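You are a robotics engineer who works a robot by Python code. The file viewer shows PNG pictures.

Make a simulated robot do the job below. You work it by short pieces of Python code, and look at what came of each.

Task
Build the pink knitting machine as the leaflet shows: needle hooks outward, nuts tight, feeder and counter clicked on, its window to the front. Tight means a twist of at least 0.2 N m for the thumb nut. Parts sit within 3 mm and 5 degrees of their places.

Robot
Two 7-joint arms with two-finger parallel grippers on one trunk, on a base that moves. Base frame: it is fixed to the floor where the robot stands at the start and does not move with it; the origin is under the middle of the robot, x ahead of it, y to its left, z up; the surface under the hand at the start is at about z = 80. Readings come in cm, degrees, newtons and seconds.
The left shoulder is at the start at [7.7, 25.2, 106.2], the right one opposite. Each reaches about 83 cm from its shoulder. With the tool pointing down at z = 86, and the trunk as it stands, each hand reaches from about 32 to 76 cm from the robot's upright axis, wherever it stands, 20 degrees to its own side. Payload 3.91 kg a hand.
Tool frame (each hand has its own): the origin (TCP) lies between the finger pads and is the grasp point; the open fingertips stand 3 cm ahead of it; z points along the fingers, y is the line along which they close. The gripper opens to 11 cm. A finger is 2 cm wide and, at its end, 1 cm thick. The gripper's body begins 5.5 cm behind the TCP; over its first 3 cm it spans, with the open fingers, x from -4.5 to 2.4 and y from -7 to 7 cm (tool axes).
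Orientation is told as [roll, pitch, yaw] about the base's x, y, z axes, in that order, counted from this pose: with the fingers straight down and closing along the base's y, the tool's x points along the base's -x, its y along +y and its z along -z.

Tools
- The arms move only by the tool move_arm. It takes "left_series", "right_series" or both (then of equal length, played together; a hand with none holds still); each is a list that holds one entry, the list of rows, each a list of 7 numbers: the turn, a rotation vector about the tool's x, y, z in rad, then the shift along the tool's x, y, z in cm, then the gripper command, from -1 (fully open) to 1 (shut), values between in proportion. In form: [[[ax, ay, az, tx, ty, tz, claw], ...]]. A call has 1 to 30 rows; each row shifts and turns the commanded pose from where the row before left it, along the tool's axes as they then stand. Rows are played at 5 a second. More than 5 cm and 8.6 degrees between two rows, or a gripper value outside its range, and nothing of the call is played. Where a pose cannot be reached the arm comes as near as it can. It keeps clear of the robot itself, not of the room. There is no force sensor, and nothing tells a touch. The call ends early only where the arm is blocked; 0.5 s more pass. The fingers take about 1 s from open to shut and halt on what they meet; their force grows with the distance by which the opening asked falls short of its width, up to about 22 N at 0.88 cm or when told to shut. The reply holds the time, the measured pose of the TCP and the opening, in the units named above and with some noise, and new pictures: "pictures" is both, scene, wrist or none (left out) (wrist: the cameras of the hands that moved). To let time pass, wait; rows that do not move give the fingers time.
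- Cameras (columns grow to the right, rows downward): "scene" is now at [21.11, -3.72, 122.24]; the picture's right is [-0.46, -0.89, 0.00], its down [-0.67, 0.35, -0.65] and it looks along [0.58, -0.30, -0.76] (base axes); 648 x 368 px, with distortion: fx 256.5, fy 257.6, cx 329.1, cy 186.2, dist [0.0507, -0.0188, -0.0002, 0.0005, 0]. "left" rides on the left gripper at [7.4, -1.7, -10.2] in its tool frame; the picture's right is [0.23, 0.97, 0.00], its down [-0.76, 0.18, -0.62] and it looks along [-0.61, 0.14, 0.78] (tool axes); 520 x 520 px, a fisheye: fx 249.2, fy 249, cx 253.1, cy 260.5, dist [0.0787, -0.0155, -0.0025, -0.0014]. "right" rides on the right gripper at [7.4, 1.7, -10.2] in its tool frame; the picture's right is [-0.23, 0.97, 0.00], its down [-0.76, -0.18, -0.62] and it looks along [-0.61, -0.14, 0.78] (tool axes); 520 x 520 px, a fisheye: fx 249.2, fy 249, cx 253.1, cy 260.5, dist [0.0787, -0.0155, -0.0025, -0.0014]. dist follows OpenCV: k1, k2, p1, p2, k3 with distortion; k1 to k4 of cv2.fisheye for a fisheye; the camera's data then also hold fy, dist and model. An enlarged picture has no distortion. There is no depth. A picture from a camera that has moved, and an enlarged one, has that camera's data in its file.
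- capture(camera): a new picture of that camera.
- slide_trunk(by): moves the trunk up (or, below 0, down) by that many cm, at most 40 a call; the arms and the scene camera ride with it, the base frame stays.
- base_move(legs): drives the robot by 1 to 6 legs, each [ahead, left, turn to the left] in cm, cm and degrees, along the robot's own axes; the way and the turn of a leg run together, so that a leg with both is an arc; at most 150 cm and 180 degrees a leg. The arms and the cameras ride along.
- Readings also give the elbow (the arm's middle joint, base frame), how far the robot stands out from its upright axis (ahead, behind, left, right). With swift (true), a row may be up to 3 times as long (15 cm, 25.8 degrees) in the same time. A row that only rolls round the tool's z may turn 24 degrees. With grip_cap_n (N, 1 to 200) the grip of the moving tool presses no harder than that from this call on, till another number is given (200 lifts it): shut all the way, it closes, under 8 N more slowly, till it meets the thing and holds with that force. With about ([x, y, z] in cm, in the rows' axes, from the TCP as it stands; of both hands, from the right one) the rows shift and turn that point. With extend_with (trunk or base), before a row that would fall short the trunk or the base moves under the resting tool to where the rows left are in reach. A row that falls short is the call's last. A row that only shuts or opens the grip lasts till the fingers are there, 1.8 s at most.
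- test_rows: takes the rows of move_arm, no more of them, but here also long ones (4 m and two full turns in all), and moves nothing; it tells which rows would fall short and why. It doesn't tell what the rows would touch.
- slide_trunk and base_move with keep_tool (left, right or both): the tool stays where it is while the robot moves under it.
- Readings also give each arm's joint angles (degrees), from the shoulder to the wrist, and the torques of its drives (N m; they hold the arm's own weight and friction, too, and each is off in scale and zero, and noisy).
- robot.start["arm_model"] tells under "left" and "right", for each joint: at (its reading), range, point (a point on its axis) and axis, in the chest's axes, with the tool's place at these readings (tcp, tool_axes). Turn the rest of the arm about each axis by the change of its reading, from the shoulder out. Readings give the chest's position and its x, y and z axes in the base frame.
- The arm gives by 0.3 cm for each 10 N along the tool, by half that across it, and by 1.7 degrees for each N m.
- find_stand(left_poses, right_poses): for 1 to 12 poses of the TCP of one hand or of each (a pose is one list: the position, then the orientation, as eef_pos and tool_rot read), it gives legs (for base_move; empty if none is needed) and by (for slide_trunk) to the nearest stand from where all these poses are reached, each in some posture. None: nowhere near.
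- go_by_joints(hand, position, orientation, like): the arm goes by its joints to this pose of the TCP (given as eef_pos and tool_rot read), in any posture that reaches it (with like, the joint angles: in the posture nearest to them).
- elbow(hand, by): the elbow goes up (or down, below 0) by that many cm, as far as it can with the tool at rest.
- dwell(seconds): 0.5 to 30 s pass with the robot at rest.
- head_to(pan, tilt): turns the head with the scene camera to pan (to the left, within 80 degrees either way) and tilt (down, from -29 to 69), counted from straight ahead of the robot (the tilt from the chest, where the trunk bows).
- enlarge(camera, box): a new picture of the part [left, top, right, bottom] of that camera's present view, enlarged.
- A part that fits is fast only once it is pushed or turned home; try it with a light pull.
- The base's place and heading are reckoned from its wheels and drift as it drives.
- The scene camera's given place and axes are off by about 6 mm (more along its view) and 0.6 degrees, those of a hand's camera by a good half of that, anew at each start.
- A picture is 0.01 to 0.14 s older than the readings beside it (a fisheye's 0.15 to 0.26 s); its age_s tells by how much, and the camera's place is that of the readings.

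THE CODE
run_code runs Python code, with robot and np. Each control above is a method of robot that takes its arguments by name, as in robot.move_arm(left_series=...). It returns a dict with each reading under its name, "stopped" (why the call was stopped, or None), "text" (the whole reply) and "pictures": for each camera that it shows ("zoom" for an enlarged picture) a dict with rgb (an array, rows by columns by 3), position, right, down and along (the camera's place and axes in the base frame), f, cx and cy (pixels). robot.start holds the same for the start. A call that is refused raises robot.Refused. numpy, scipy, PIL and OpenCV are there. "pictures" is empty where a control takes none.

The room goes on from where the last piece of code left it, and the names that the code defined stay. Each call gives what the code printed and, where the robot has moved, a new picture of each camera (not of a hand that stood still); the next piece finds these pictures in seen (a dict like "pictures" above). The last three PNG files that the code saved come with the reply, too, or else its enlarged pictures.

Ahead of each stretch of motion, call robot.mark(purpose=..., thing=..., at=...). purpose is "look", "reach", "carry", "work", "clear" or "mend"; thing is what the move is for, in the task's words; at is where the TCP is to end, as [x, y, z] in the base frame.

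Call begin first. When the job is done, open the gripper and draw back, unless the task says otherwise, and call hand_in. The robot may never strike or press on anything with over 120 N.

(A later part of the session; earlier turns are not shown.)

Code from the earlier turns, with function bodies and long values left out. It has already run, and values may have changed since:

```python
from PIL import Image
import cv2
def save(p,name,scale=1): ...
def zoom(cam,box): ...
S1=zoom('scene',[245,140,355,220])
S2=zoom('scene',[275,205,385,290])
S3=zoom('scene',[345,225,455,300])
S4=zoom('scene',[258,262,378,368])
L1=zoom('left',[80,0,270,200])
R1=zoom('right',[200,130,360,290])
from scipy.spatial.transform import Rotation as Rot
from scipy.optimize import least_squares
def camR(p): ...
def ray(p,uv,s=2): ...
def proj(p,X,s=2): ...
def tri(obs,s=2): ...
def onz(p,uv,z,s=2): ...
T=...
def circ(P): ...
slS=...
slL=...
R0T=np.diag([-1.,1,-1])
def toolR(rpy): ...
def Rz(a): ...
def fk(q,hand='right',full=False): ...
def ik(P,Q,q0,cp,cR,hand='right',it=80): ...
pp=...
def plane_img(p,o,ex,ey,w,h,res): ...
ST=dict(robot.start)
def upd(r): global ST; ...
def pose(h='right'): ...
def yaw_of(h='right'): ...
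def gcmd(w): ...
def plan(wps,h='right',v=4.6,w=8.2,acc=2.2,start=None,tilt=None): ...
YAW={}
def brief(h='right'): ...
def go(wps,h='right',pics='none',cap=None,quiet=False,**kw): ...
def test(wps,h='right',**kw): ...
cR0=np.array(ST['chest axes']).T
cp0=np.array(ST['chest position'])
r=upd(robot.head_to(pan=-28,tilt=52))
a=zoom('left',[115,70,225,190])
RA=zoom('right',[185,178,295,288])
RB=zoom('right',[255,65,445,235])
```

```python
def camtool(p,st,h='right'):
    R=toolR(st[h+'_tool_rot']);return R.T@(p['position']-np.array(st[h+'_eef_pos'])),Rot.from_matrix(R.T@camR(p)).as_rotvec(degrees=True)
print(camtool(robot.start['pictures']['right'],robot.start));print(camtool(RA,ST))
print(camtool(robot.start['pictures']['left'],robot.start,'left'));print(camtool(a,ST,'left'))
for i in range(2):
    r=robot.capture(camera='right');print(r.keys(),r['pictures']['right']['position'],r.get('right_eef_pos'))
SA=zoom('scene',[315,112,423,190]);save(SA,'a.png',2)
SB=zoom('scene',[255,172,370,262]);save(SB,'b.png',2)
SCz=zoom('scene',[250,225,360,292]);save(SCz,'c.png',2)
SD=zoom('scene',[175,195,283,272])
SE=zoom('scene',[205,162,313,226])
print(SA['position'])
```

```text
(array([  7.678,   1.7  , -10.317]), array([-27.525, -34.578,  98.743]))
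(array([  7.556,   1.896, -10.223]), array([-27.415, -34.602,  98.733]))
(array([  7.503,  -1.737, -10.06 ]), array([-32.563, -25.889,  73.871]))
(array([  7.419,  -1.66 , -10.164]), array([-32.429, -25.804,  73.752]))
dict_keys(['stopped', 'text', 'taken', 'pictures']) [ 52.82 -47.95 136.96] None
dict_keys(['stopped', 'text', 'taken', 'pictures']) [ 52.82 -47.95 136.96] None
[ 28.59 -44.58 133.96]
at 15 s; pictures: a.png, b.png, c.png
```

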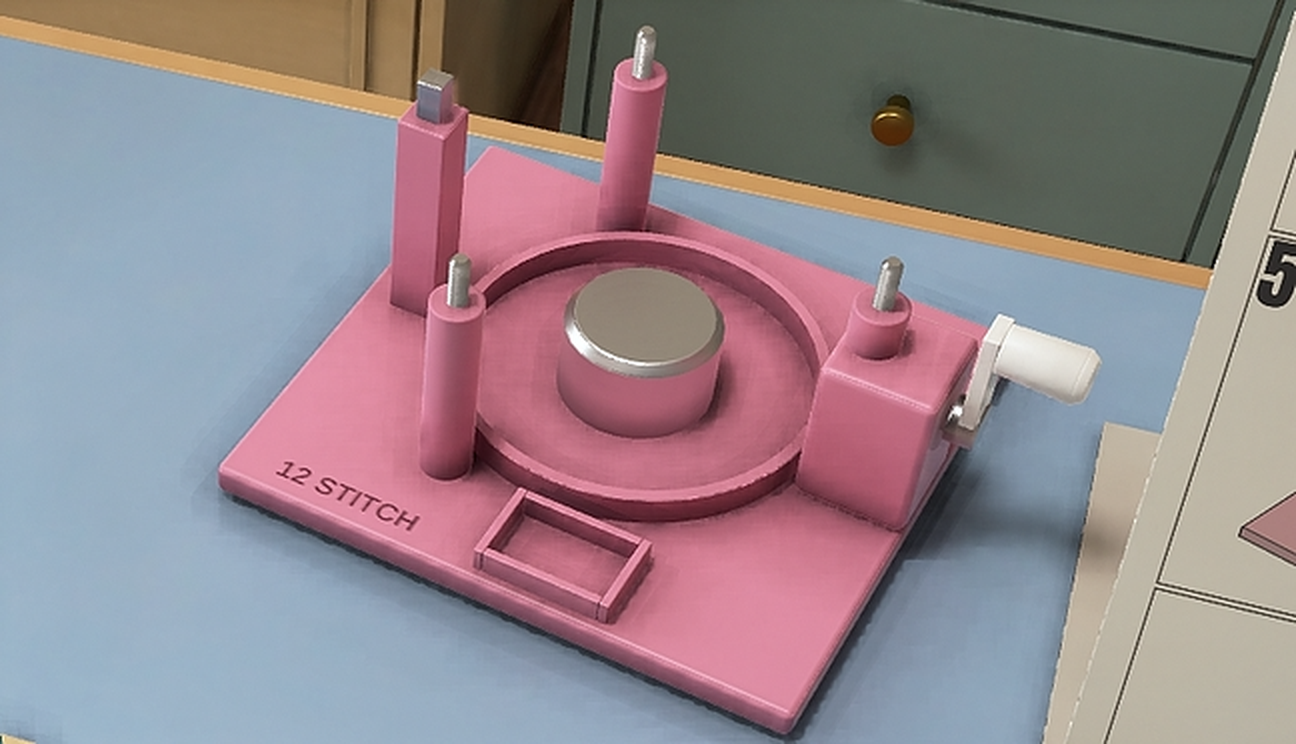

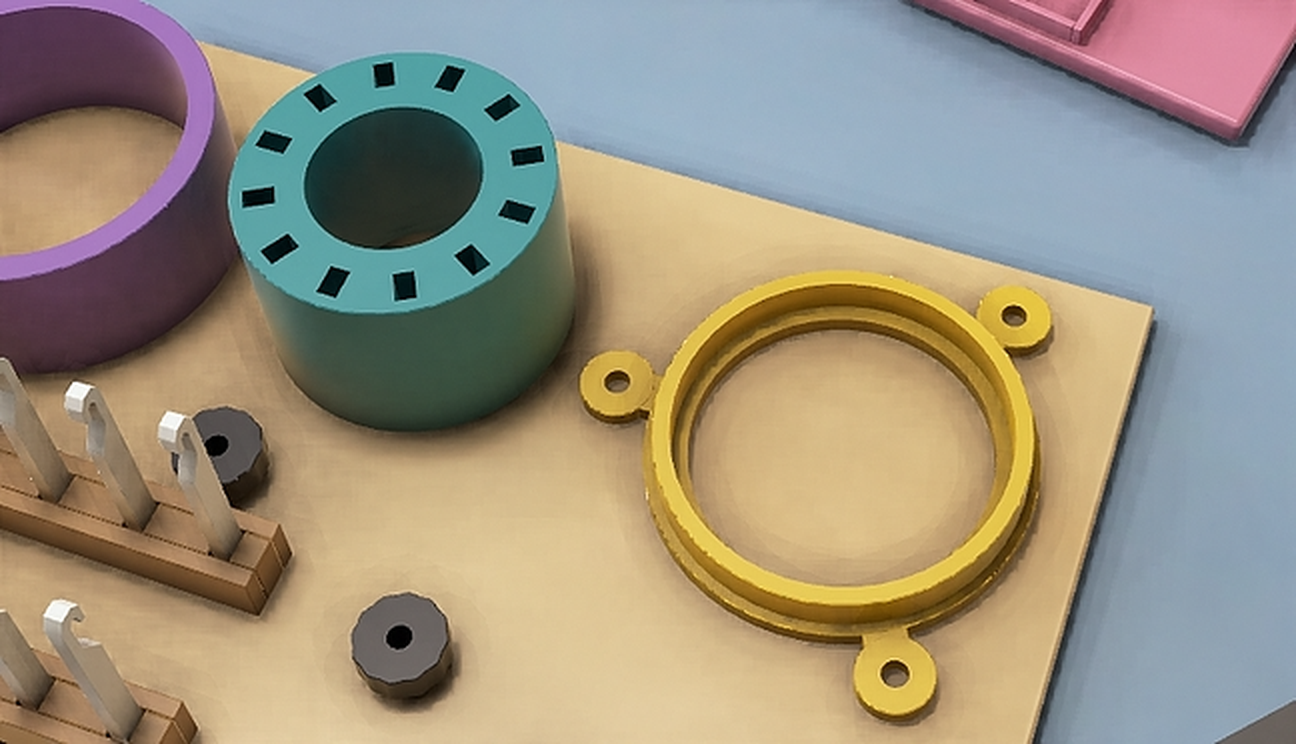

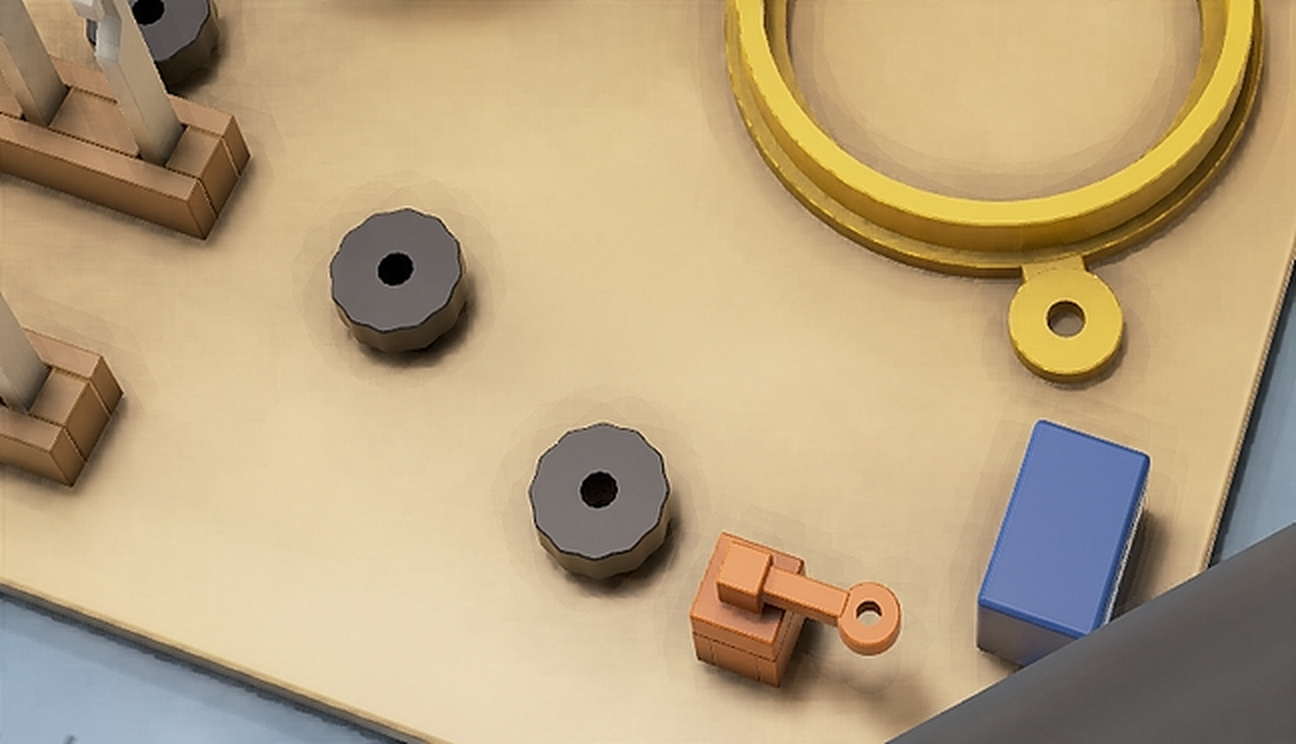

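```python
T2={'earA':[(SB,(1013,316)),(RB,(80,753))],'earB':[(SB,(895,674)),(RB,(211,567))],'earC':[(SB,(617,381)),(RB,(269,766))],
'nut1':[(SCz,(598,489)),(RB,(396,541))],'nut2':[(SB,(399,637)),(RB,(423,651))],'nut3':[(SB,(217,445)),(RB,(455,775))],'eye':[(SCz,(869,611)),(RB,(348,447))],
'st1':[(SA,(459,259)),(RA,(741,661))],'st2':[(SA,(647,31)),(RA,(436,899))],'st3':[(SA,(892,262)),(RA,(291,561))],
'pt1':[(SA,(457,302)),(RA,(738,625))],'pt2':[(SA,(641,75)),(RA,(439,863))],'pt3':[(SA,(883,306)),(RA,(299,524))],
'peg':[(SA,(436,79)),(RA,(685,877))],'hub':[(SA,(646,314)),(RA,(500,601))],'FL':[(SA,(221,468)),(RA,(953,545))],'FR':[(SA,(790,714)),(RA,(497,108))],'BL':[(SA,(489,147)),(RA,(542,860))]}
for k,o in T2.items(): print(k,*tri(o), tri(T[k])[0] if k in T else '')
for z in (86,86.5):
    save(SE,'a.png',2)
save(SD,'b.png',2)
```

```text
earA [ 60.334 -31.393  81.41 ] [0.026 0.026] [ 61.071 -32.395  81.504]
earB [ 48.973 -34.469  81.705] [0.097 0.097] [ 49.626 -35.058  81.577]
earC [ 52.071 -23.196  81.675] [0.004 0.004] [ 53.151 -23.831  81.299]
nut1 [ 41.166 -29.346  82.706] [0.077 0.077] [ 41.869 -29.653  82.462]
nut2 [ 42.393 -23.534  82.773] [0.021 0.021] [ 43.254 -23.794  82.482]
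nut3 [ 43.926 -15.819  82.834] [0.016 0.016] [ 44.958 -15.969  82.554]
eye [ 41.575 -35.036  84.579] [0.117 0.117] [ 42.215 -35.474  84.249]
st1 [ 73.745 -20.634  88.779] [0.11 0.11] 
st2 [ 85.726 -19.941  88.558] [0.168 0.168] 
st3 [ 80.511 -30.384  88.424] [0.068 0.068] 
pt1 [ 73.713 -20.709  87.261] [0.094 0.094] 
pt2 [ 85.797 -19.92   86.904] [0.171 0.171] 
pt3 [ 80.324 -30.509  87.015] [0.063 0.063] 
peg [ 79.384 -16.405  89.375] [0.167 0.167] 
hub [ 79.713 -23.861  83.773] [0.074 0.074] 
FL [ 69.788 -15.352  81.021] [0.149 0.149] 
FR [ 70.644 -33.578  81.105] [0.002 0.002] 
BL [ 87.406 -14.153  80.47 ] [0.181 0.181]
at 15 s; pictures: a.png, b.png
```

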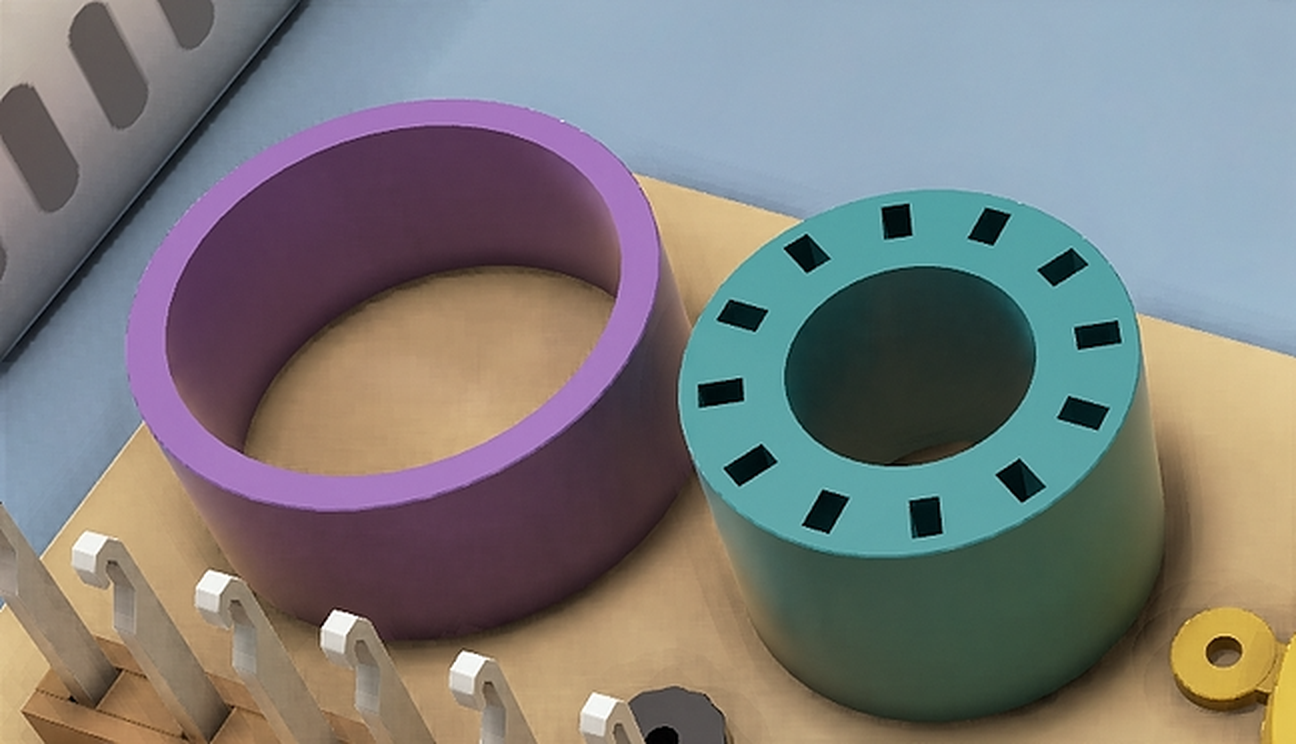

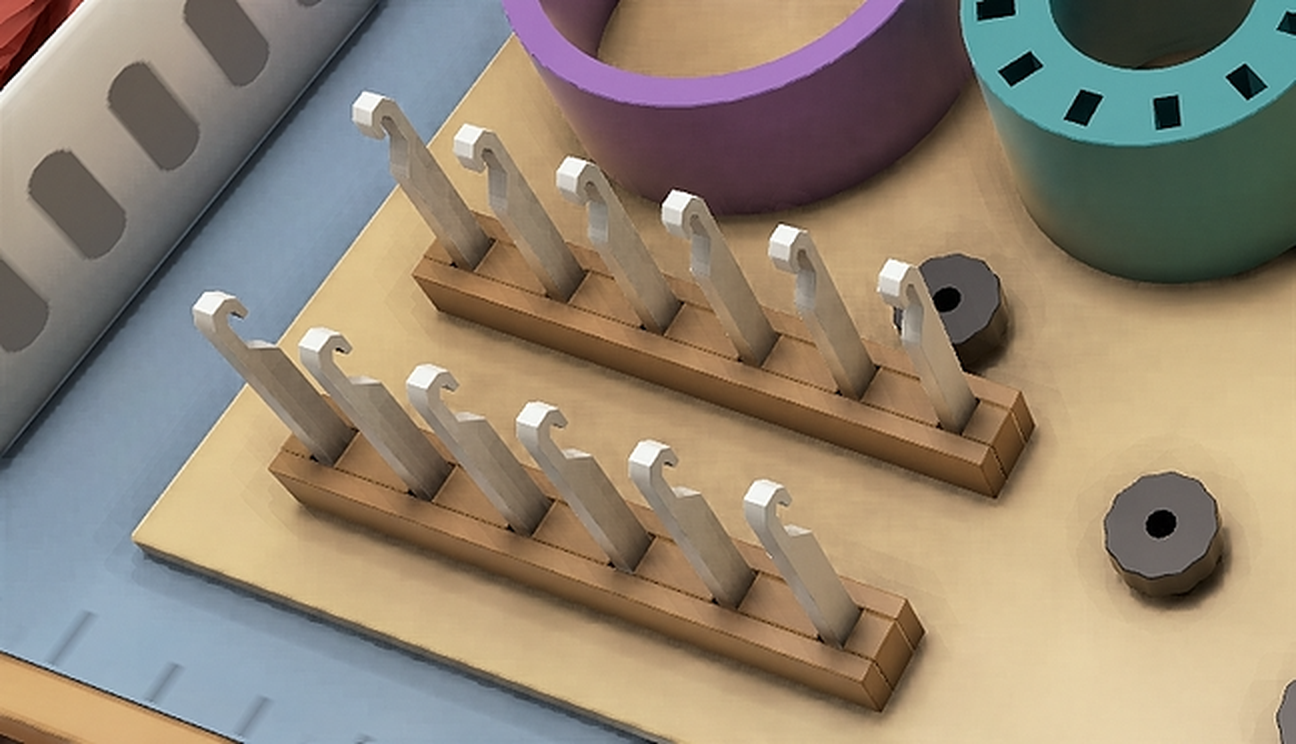

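```python
c,rr,_=circ([onz(SE,u,86.7) for u in [(126,345),(200,470),(340,511),(520,455),(659,250),(600,142),(450,99),(220,186)]]);print(c,rr)
cR=np.array(ST['chest axes']).T;cp=np.array(ST['chest position'])
P=[c[0],c[1],96.5]
q,e1,e2,el=ik(P,toolR([0,0,70]),[120,0,-100,60,100,-90,40],cp,cR,it=25);print(q,e1,e2,el)
STB=ST
robot.mark(purpose='reach',thing='purple ring',at=[c[0],c[1],88])
r=upd(robot.go_by_joints(hand='right',position=[float(x) for x in P],orientation=[0,0,70],like=[float(x) for x in q]));YAW['right']=70;brief()
```

```text
[47.322 -6.62 ] 5.148757279609848
[114.275   5.694 -96.711  61.103  94.422 -84.944  46.772] 7.229248575812844e-15 1.8316338620497043e-14 [ 58.448 -35.308 117.981]
t 20.6 right [47.26, -6.51, 96.51] [0.1, -0.1, 69.7] w 11.0 q [112.4, 5.9, -92.7, 61.1, 90.9, -87.2, 47.0] el [58.3, -35.39, 116.89] tq [18.71, -0.17, 6.96, -0.19, -0.04, 0.03, 0.0]
at 21 s; pictures: scene, right
```

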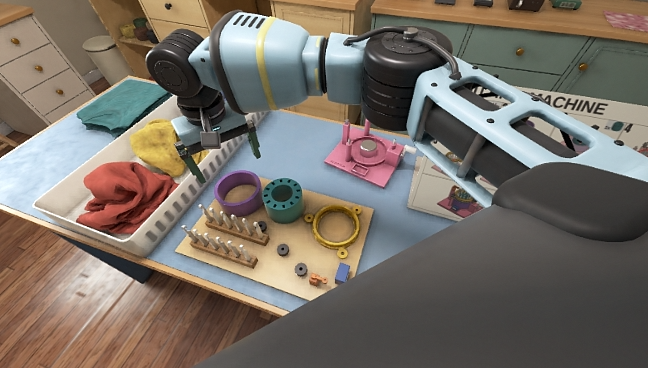

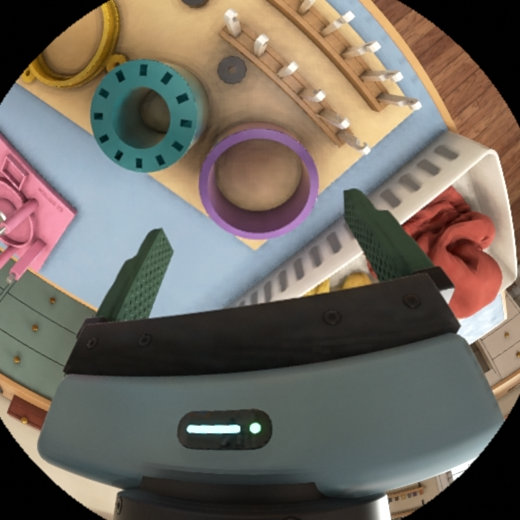

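```python
RC=zoom('right',[188,112,328,252]);save(RC,'a.png',2)
RD=zoom('right',[80,50,210,180]);save(RD,'b.png',2)
RE=zoom('right',[200,0,370,165])
SF=zoom('scene',[160,95,290,195]);save(SF,'c.png',2)
RF=zoom('right',[0,130,110,300])
RAW1=seen['right']
print(camtool(RC,ST),SF['position'],SF['along'],SA['along'])
```

```text
(array([  7.681,   1.605, -10.241]), array([-27.436, -34.481,  98.62 ])) [ 28.63 -44.53 133.85] [ 0.512  0.341 -0.788] [ 0.512  0.341 -0.788]
at 21 s; pictures: a.png, b.png, c.png
```

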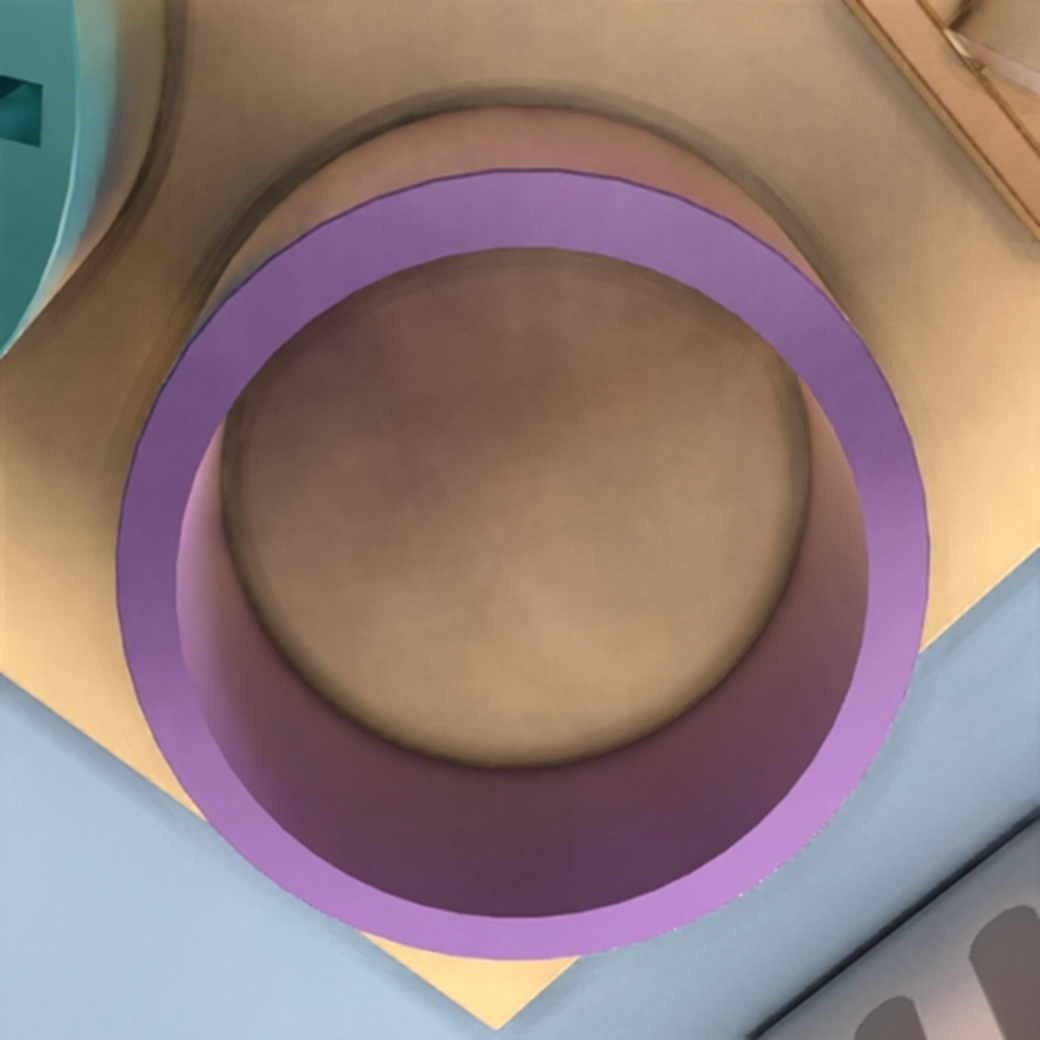

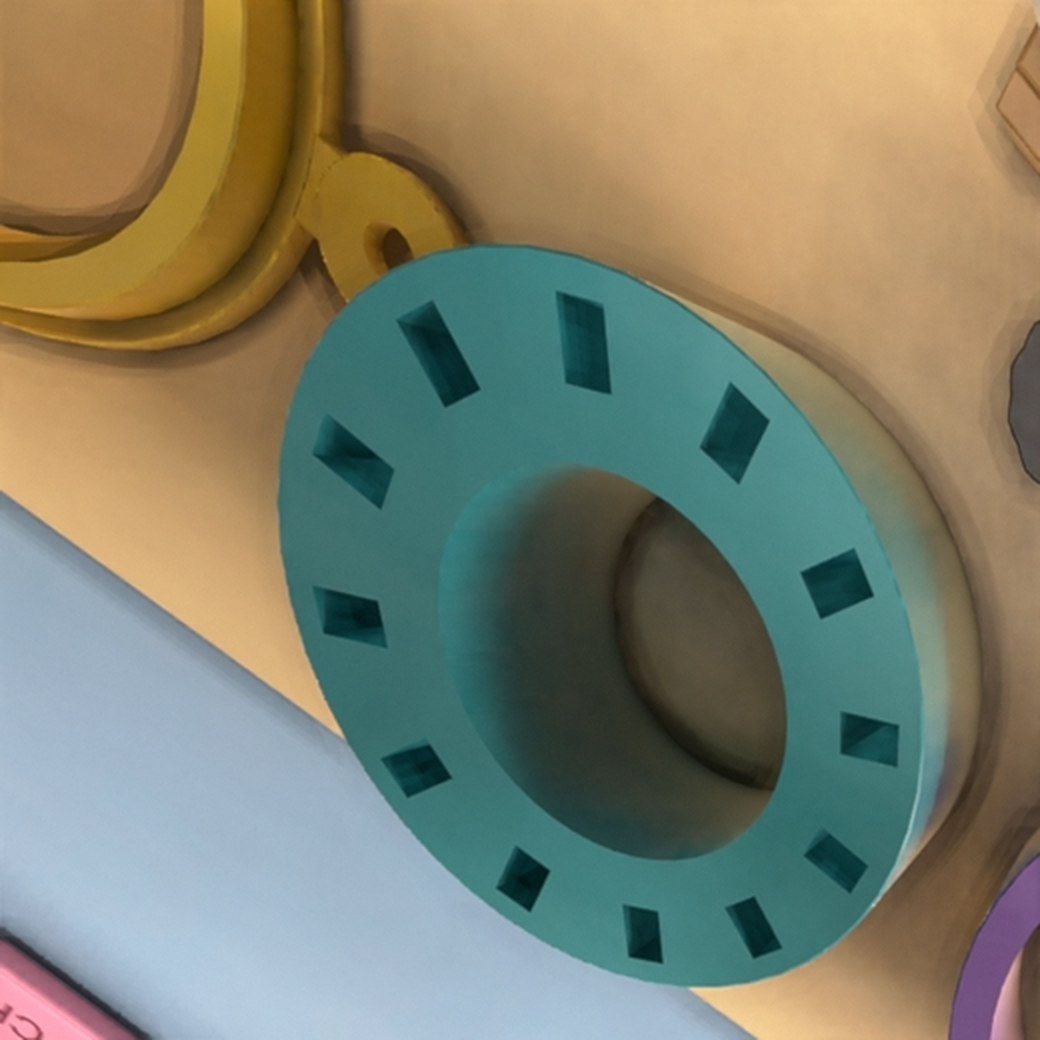

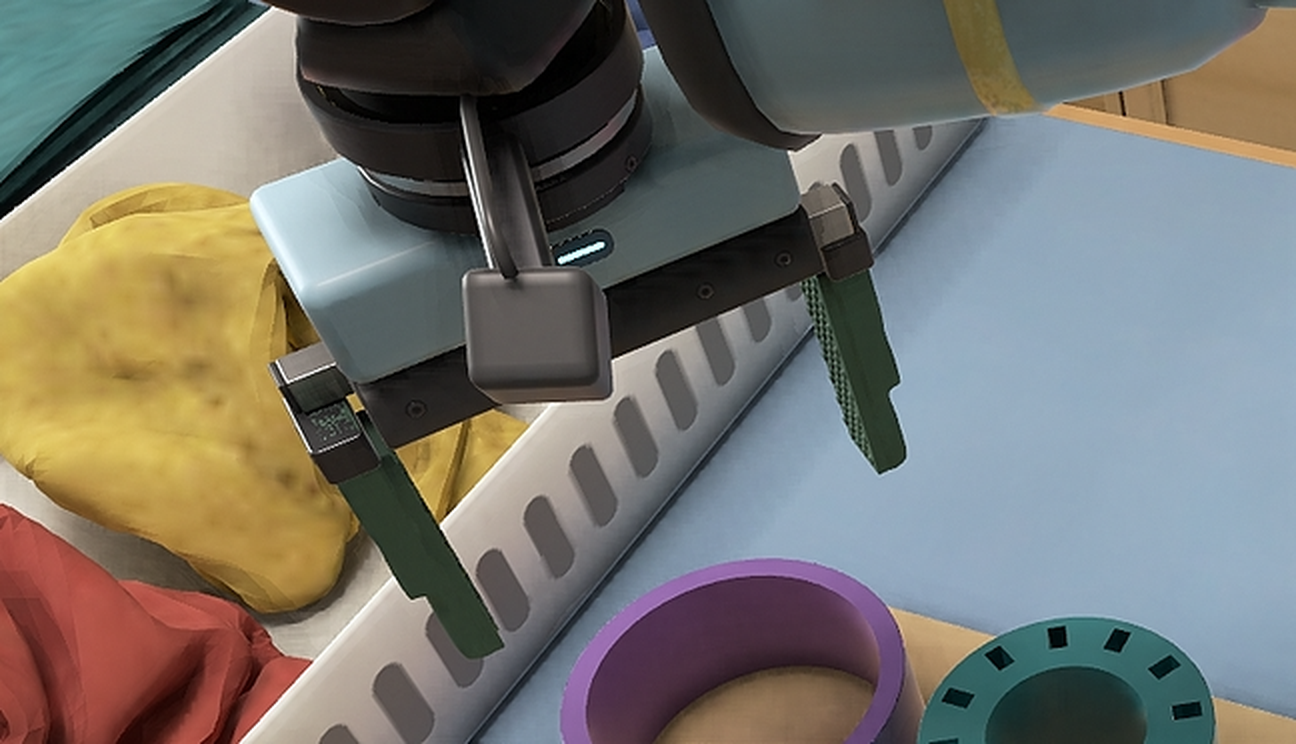

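```python
from scipy.ndimage import map_coordinates,gaussian_filter,label
def zoom(cam,box):
    p=robot.enlarge(camera=cam,box=[float(b) for b in box])['pictures']['zoom'];p['cam']=cam;p['ep']=1;p['st']=ST;return p
for p in (S1,S2,S3,S4):p['cam']='scene';p['ep']=0
L1['cam']='left';L1['ep']=0;R1['cam']='right';R1['ep']=0
for p in (SA,SB,SCz,SD,SE,SF):p['cam']='scene';p['ep']=1
for p in (RA,RB,RC,RD,RE,RF):p['cam']='right';p['ep']=1
CAL={'scene':np.zeros(6),'right':np.zeros(6),'left':np.zeros(6),'drift':np.array([-1.6,-0.9,1.6])}
def C(p,cal=None):
    cal=cal or CAL;d=cal[p['cam']];R=camR(p);q=dict(p)
    pos=p['position']+R@d[:3];R=R@Rot.from_rotvec(d[3:],degrees=True).as_matrix()
    if p.get('ep',1)==0:
        Z=Rz(cal['drift'][2]);pos=Z@pos+[*cal['drift'][:2],0];R=Z@R
    q['position']=pos;q['right'],q['down'],q['along']=R.T;return q
def raysv(p,UV):
    UV=np.atleast_2d(UV);R=np.array([p['right'],p['down'],p['along']]).T
    return np.c_[(UV[:,0]-p['cx'])/p['f'],(UV[:,1]-p['cy'])/p['f'],np.ones(len(UV))]@R.T
def onzv(p,UV,z):
    d=raysv(p,UV);return p['position']+d*((z-p['position'][2])/d[:,2])[:,None]
def projv(p,X):
    R=np.array([p['right'],p['down'],p['along']]).T;c=(np.atleast_2d(X)-p['position'])@R
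    return np.c_[c[:,0]/c[:,2]*p['f']+p['cx'],c[:,1]/c[:,2]*p['f']+p['cy']]
def blob(p,uv,rad,s=2,fr=0.5):
    u,v=(np.array(uv)+.5)/s-.5;g=p['rgb'].astype(float).mean(2)
    k=4;xs=np.arange(-rad,rad+.01,1/k);U,V=np.meshgrid(u+xs,v+xs)
    w=map_coordinates(g,[V,U],order=1,mode='nearest');rr=np.hypot(U-u,V-v)
    bg=np.median(w[(rr>rad*.85)&(rr<=rad)]);lo=np.percentile(w[rr<rad*.25],70)
    m,n=label((w<lo+(bg-lo)*fr)&(rr<=rad));ids=m[rr<rad*.25];ids=ids[ids>0];i=np.bincount(ids).argmax();mm=m==i
    return np.array([U[mm].mean(),V[mm].mean()])
def edges(p,uv,nrm,w,sig=0.7):
    img=np.stack([gaussian_filter(p['rgb'][...,i].astype(float),sig) for i in range(3)])
    ts=np.arange(-w,w+.01,.25);Q=uv[:,None,:]+ts[None,:,None]*nrm[:,None,:]
    S=np.stack([map_coordinates(img[i],[Q[...,1],Q[...,0]],order=1,mode='nearest') for i in range(3)],-1)
    G=np.linalg.norm(S[:,4:]-S[:,:-4],axis=-1);tt=ts[2:-2];j=G.argmax(1);out=[];st=[];H,W=img.shape[1:]
    for i in range(len(uv)):
        a=max(0,j[i]-4);b=min(len(tt),j[i]+5);ww=np.clip(G[i,a:b]-G[i,j[i]]*.6,0,None)+1e-9
        q=uv[i]+nrm[i]*(tt[a:b]@ww/ww.sum());out.append(q)
        st.append(G[i,j[i]]*(0<j[i]<len(tt)-1)*(2<q[0]<W-3)*(2<q[1]<H-3))
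    return np.array(out),np.array(st)
def ring3(c,n=120,a0=0,a1=360):
    a=np.radians(np.linspace(a0,a1,n,endpoint=False));return np.c_[c[0]+c[3]*np.cos(a),c[1]+c[3]*np.sin(a),np.full(n,c[2])]
def circ_edges(p,c,w=5,n=120,a0=0,a1=360,thr=10):
    q=C(p);uv=projv(q,ring3(c,n,a0,a1));t=projv(q,ring3(c,n,a0+.1,a1+.1))-uv;t/=np.linalg.norm(t,axis=1)[:,None]
    e,s=edges(p,uv,np.c_[-t[:,1],t[:,0]],w);return e[s>thr]
def circ_res(q,E,c):
    f=lambda U:np.hypot(*(onzv(q,U,c[2])[:,:2]-c[:2]).T)
    r=f(E);g=np.hypot(f(E+[.5,0])-r,f(E+[0,.5])-r)*2;return (r-c[3])/g
def fit_circle(p,pts,z,s=2,w=4,**kw):
    q=C(p);cc,r,_=circ(onzv(q,(np.array(pts,float)+.5)/s-.5,z));return refit(p,np.r_[cc,z,r],w,**kw)
def refit(p,c,w=4,**kw):
    q=C(p);z=c[2]
    for ww in (w,2.5):
        E=circ_edges(p,c,ww,**kw);x=least_squares(lambda x:circ_res(q,E,np.r_[x[0],x[1],z,x[2]]),[c[0],c[1],c[3]],loss='cauchy',f_scale=.5).x;c=np.r_[x[0],x[1],z,x[2]]
    res=circ_res(q,E,c);return c,E[abs(res)<1.0]
def draw(p,name,pts3=(),pts2=(),s=2,crop=None,lines=()):
    im=cv2.resize(p['rgb'],None,fx=s,fy=s,interpolation=cv2.INTER_CUBIC).copy();q=C(p)
    for P in pts3:
        for u in projv(q,P):cv2.circle(im,tuple(int(x*16) for x in (u+.5)*s-.5),20,(255,0,0),-1,cv2.LINE_AA,4)
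    for P in lines:
        U=(((projv(q,P)+.5)*s-.5)*16).astype(np.int32);cv2.polylines(im,[U],False,(255,0,0),1,cv2.LINE_AA,4)
    for P in pts2:
        for u in np.atleast_2d(P):cv2.circle(im,tuple(int(x*16) for x in (u+.5)*s-.5),20,(0,255,0),-1,cv2.LINE_AA,4)
    if crop:im=im[crop[1]:crop[3],crop[0]:crop[2]]
    Image.fromarray(im).save(name)
PO=[];CO=[];SO=[]
def addc(name,p,pts,z,**kw):
    c,E=fit_circle(p,pts,z,**kw);CO.append((name,p,E));print(name,c,len(E));return c
addc('pur_o',SE,[(126,345),(200,470),(340,511),(520,455),(659,250),(600,142),(450,99),(220,186)],86.6)
addc('pur_i',SE,[(165,345),(340,477),(520,417),(620,260),(450,125),(260,190)],86.6)
addc('pur_o',RC,[(118,560),(530,170),(929,560),(520,959),(205,820)],86.6)
addc('pur_i',RC,[(177,580),(530,247),(868,580),(520,917)],86.6)
addc('teal_o',SE,[(679,395),(940,190),(1141,345),(890,556)],87.9)
addc('teal_i',SE,[(785,380),(930,266),(1035,350),(895,465)],87.9)
addc('teal_o',RD,[(279,500),(500,245),(921,760),(730,986),(400,820)],87.9)
addc('teal_i',RD,[(570,465),(787,720),(665,859),(439,600)],87.9)
addc('teal_o',S2,[(218,350),(435,186),(637,330),(420,506)],87.9)
addc('teal_i',S2,[(314,345),(435,250),(543,330),(425,423)],87.9)
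addc('hub',SA,[(573,314),(646,268),(719,316),(645,363)],84.0,w=3)
addc('hub',RA,[(426,601),(500,541),(574,601),(500,665)],84.0,w=3)
slE=[(897,221),(990,227),(1063,267),(1098,335),(1083,413),(1021,480),(926,517),(826,512),(750,464),(721,393),(742,315),(807,253)]
slD=[(439,353),(584,342),(735,433),(837,583),(869,739),(836,860),(754,927),(643,934),(523,879),(417,768),(351,616),(353,461)]
slR=[(796,607),(862,596),(741,645),(712,695),(714,744),(747,780),(798,795),(857,785),(909,754)]
for p,sl,rad in ((SE,slE,17),(RD,slD,None),(S2,slS,15),(L1,slL,10),(R1,slR,11)):
    B=np.array([blob(p,u,rad or (36 if u[1]<600 else 24),fr=.6) for u in sl]);SO.append((p,B))
for k,o in list(T.items())+list(T2.items()):
    for p,u in o:
        if k.startswith('nut'): PO.append((k,p,blob(p,u,9 if p['cam']!='scene' else 13),1.))
        elif k.startswith('ear') or k in('eye','matfar','cnt1','cnt2','st1','st2','st3','pt1','pt2','pt3','peg','FL','FR','BL'): PO.append((k,p,(np.array(u)+.5)/2-.5,.4))
draw(RD,'a.png',pts2=[E for n,p,E in CO if p is RD]+[SO[1][1]]);draw(SE,'b.png',pts2=[E for n,p,E in CO if p is SE]+[SO[0][1]]);save(RE,'c.png',2)
```

```text
pur_o [47.342 -6.504 86.6    5.187] 109
pur_i [47.352 -6.494 86.6    4.435] 120
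pur_o [47.213 -5.899 86.6    5.182] 102
pur_i [47.214 -5.914 86.6    4.434] 114
teal_o [ 51.047 -16.986  87.9     4.352] 107
teal_i [ 51.068 -16.986  87.9     2.383] 120
teal_o [ 50.917 -16.361  87.9     4.349] 104
teal_i [ 50.937 -16.365  87.9     2.375] 82
teal_o [ 50.88  -16.273  87.9     4.356] 116
teal_i [ 50.91  -16.294  87.9     2.379] 120
hub [ 79.408 -24.011  84.      2.069] 109
hub [ 79.707 -23.823  84.      2.11 ] 103
at 21 s; pictures: a.png, b.png, c.png
```

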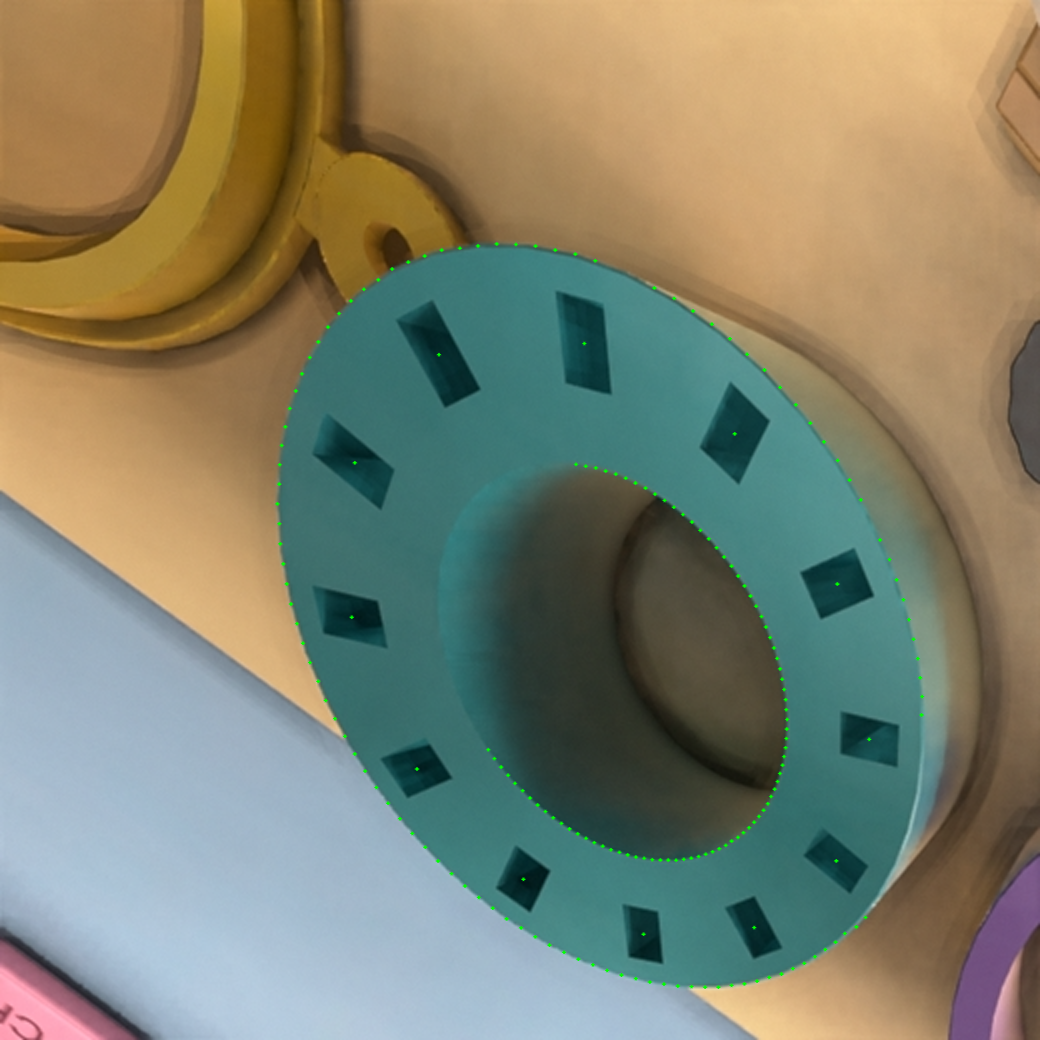

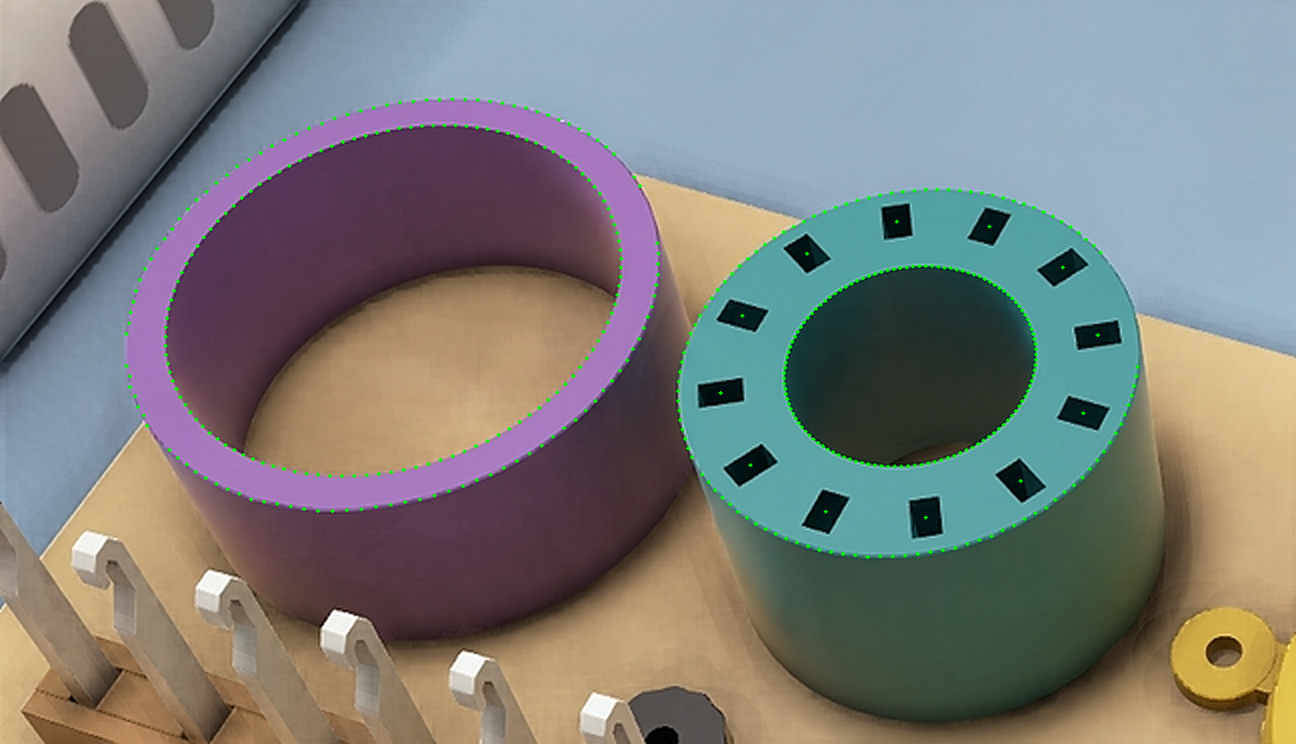

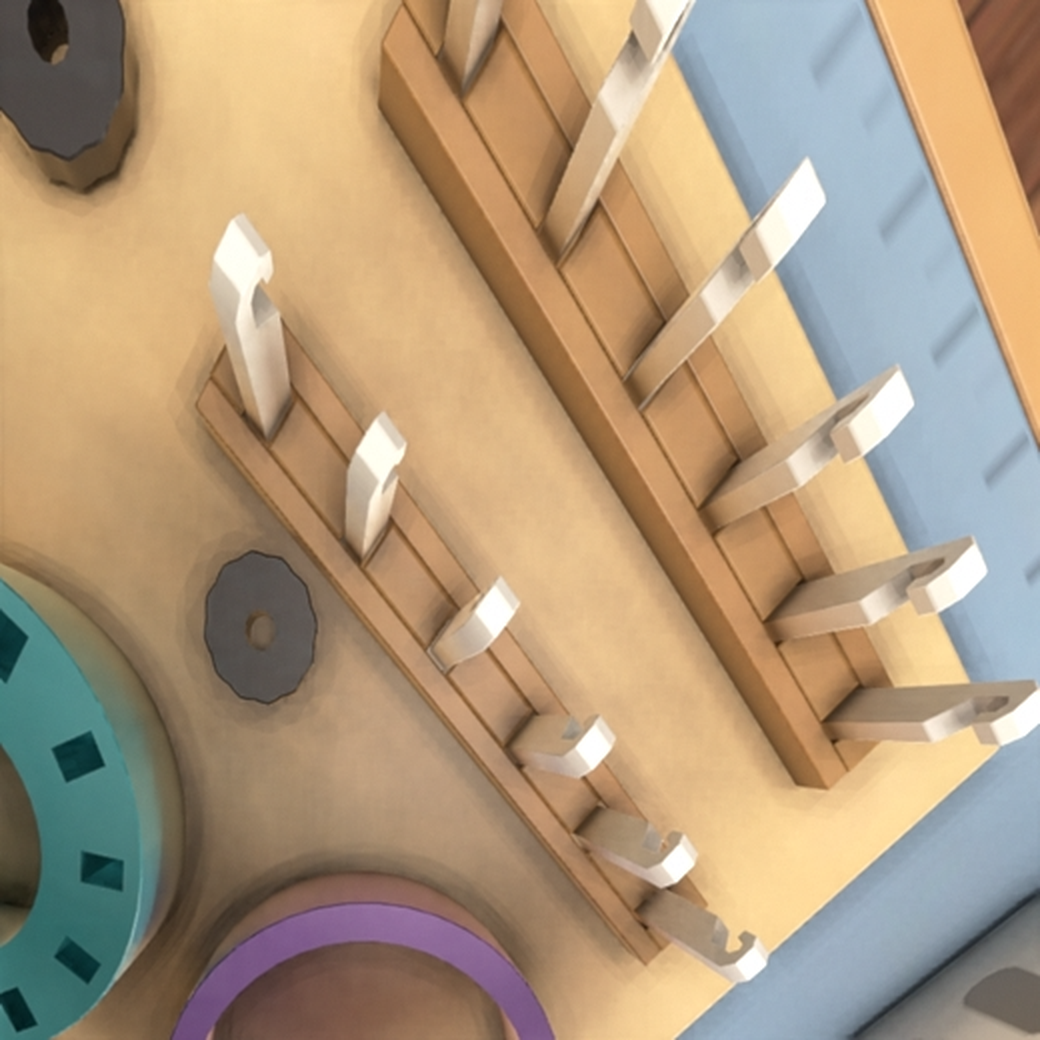

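```python
def h2(u):return (np.array(u,float)+.5)/2-.5
PO+=[('nut3',RE,h2((260,628)),.4),('matFL',RC,h2((497,1029)),.3),('matFL',L1,h2((1016,842)),.3),('matfar',RB,h2((10,741)),.3),('matfar',SB,h2((1153,306)),.3)]
PTS={k:tri(o)[0] for k,o in T2.items() if k!='hub'}
PTS.update(matfar=np.array([63.,-34.5,80.9]),matFL=np.array([53.,2.6,80.9]),cnt1=np.array([46.8,-37.4,83.6]),cnt2=np.array([43.4,-38.3,83.6]))
CIR={'pur':np.array([47.2,-6,86.6,5.19,4.43]),'teal':np.array([50.9,-16.4,87.9,4.35,2.38,3.6,0.]),'hub':np.array([79.7,-23.8,84,2.1])}
def getc(n,Cc):
    b=n.split('_');c=Cc[b[0]];return np.r_[c[:3],c[4] if n.endswith('_i') else c[3]]
def slot_res(q,B,t):
    W=onzv(q,B,t[2]);a=np.degrees(np.arctan2(W[:,1]-t[1],W[:,0]-t[0]));a=np.radians(np.round((a-t[6])/30)*30+t[6])
    return (projv(q,np.c_[t[0]+t[5]*np.cos(a),t[1]+t[5]*np.sin(a),np.full(len(a),t[2])])-B).ravel()
W=onzv(C(SE),SO[0][1],87.9);CIR['teal'][6]=np.degrees(np.angle(np.exp(12j*np.arctan2(W[:,1]+16.986,W[:,0]-51.05)).sum()))/12
SAMEZ=[['earA','earB','earC'],['nut1','nut2','nut3'],['st1','st2','st3'],['pt1','pt2','pt3'],['FL','FR','BL'],['matfar','matFL'],['cnt1','cnt2']]
EXTRA=[]
def bundle(sp=0.01,sr=0.01,verbose=True):
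    global CAL,PTS,CIR,PN
    keyf=lambda p:(p['cam'],)+tuple(p['position'])+tuple(p['along'])
    views=[o[1] for o in PO]+[o[1] for o in CO]+[o[0] for o in SO]
    keys=list(dict.fromkeys(keyf(p) for p in views))
    PN={k:np.zeros(6) for k in keys}
    ds=[CAL,PTS,CIR,PN];x0=np.concatenate([v for d in ds for v in d.values()])
    def un(x):
        i=0;o=[]
        for d in ds:
            n={}
            for k,v in d.items():n[k]=x[i:i+len(v)];i+=len(v)
            o.append(n)
        return o
    def f(x,parts=False):
        cal,P,Cc,pn=un(x);cache={};R=[];nm=[]
        def cam(p):
            if id(p) not in cache:
                c2=dict(cal);c2[p['cam']]=cal[p['cam']]+pn[keyf(p)];cache[id(p)]=C(p,c2)
            return cache[id(p)]
        for k,p,u,w in PO:R.append((projv(cam(p),P[k])[0]-u)*w/.4);nm.append(k+' '+p['cam'])
        for k,p,E in CO:R.append(circ_res(cam(p),E[::3],getc(k,Cc))/.8);nm.append(k+' '+p['cam'])
        for o in SO:R.append(slot_res(cam(o[0]),o[1],Cc[o[2] if len(o)>2 else 'teal'])/.5);nm.append('slots '+o[0]['cam'])
        for g in SAMEZ:R.append(np.diff([P[k][2] for k in g])/.02);nm.append('z'+g[0])
        for fn in EXTRA:R.append(fn(P,Cc));nm.append('extra')
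        R.append(cal['scene']/np.r_[[.5]*3,[.5]*3]);R.append(cal['right']/.25);R.append(cal['left']/.25);nm+=['prior']*3
        R.append(np.concatenate([v/np.r_[[sp]*3,[sr]*3] for v in pn.values()]));nm.append('pn')
        return (R,nm) if parts else np.concatenate(R)
    s=least_squares(f,x0,loss='soft_l1',f_scale=1.5,x_scale='jac',max_nfev=40)
    CAL,PTS,CIR,PN=un(s.x);cov=np.linalg.pinv(s.jac.T@s.jac);sd=un(np.sqrt(np.diag(cov)))
    print('cost',s.cost,len(s.fun))
    for k in CAL:print(k,CAL[k],'+-',sd[0][k])
    if verbose:
        for k in PTS:print(k,PTS[k],sd[1][k])
        for k in CIR:print(k,CIR[k],sd[2][k])
        print([(n,round(float(np.sqrt((r**2).mean())),1)) for r,n in zip(*f(s.x,True)) if np.sqrt((r**2).mean())>1.2])
bundle()
```

```text
cost 53.60939266455576 755
scene [ 0.474  0.287 -0.791  0.413 -0.538 -0.362] +- [0.185 0.138 0.101 0.067 0.067 0.061]
right [ 0.023  0.099  0.139 -0.043  0.171 -0.299] +- [0.176 0.137 0.106 0.055 0.043 0.07 ]
left [ 0.21   0.002  0.031 -0.059  0.171 -0.276] +- [0.166 0.156 0.145 0.158 0.149 0.122]
drift [-1.572 -0.484  1.355] +- [0.191 0.141 0.063]
earA [ 60.442 -31.298  81.492] [0.159 0.174 0.142]
earB [ 49.072 -34.394  81.491] [0.15  0.169 0.141]
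earC [ 52.084 -22.993  81.49 ] [0.155 0.167 0.141]
nut1 [ 41.14  -29.246  82.263] [0.144 0.162 0.133]
nut2 [ 42.353 -23.297  82.259] [0.146 0.161 0.132]
nut3 [ 43.832 -15.353  82.255] [0.149 0.16  0.132]
eye [ 41.6   -35.018  84.161] [0.144 0.165 0.14 ]
st1 [ 73.51  -20.603  89.339] [0.181 0.201 0.166]
st2 [ 85.253 -19.92   89.339] [0.203 0.211 0.166]
st3 [ 80.029 -30.386  89.338] [0.188 0.195 0.166]
pt1 [ 73.493 -20.663  87.808] [0.182 0.201 0.169]
pt2 [ 85.232 -19.951  87.808] [0.204 0.21  0.169]
pt3 [ 79.948 -30.462  87.808] [0.189 0.195 0.169]
peg [ 79.027 -16.392  90.035] [0.217 0.225 0.214]
FL [ 69.635 -15.235  81.43 ] [0.18  0.205 0.185]
FR [ 70.64  -33.45   81.431] [0.175 0.187 0.185]
BL [ 86.815 -14.186  81.43 ] [0.213 0.219 0.185]
matfar [ 63.379 -34.41   80.864] [0.17  0.179 0.166]
matFL [53.226  3.086 80.864] [0.17  0.18  0.167]
cnt1 [ 46.903 -37.359  83.448] [0.153 0.175 0.151]
cnt2 [ 43.526 -38.268  83.446] [0.149 0.174 0.151]
pur [47.42  -5.452 85.802  5.378  4.602] [0.153 0.159 0.129 0.008 0.007]
teal [ 51.349 -16.286  87.125   4.52    2.467   3.706  15.179] [0.152 0.162 0.127 0.007 0.005 0.006 0.075]
hub [ 79.549 -23.688  84.316   2.098] [0.172 0.193 0.145 0.008]
[]
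at 21 s; pictures: none, as the robot has not moved
```

```python
FA=zoom('right',[110,215,200,305]);save(FA,'a.png',2)
FB=zoom('right',[325,175,415,265]);save(FB,'b.png',2)
MT_p=np.array([7.64,1.73,-10.26]);MT_R=Rot.from_rotvec([-27.46,-34.55,98.70],degrees=True).as_matrix()
def hand(p):
    R=camR(p)@MT_R.T;return p['position']-R@MT_p,R
hp,hR=hand(FA);print(hp,Rot.from_matrix(hR@R0T.T).as_euler('xyz',degrees=True))
def fing(y,hp,hR):
    return (np.array([[1,y,0],[1,y,3],[-1,y,3],[-1,y,0],[1,y,0]])@hR.T+hp)
draw(FA,'a.png',lines=[fing(5.5,hp,hR),fing(-5.5,hp,hR)]);draw(FB,'b.png',lines=[fing(5.5,hp,hR),fing(-5.5,hp,hR)]);draw(SF,'c.png',lines=[fing(5.5,hp,hR),fing(-5.5,hp,hR)])
```

```text
[47.348 -6.593 96.483] [ 0.101 -0.048 69.793]
at 21 s; pictures: a.png, b.png, c.png
```

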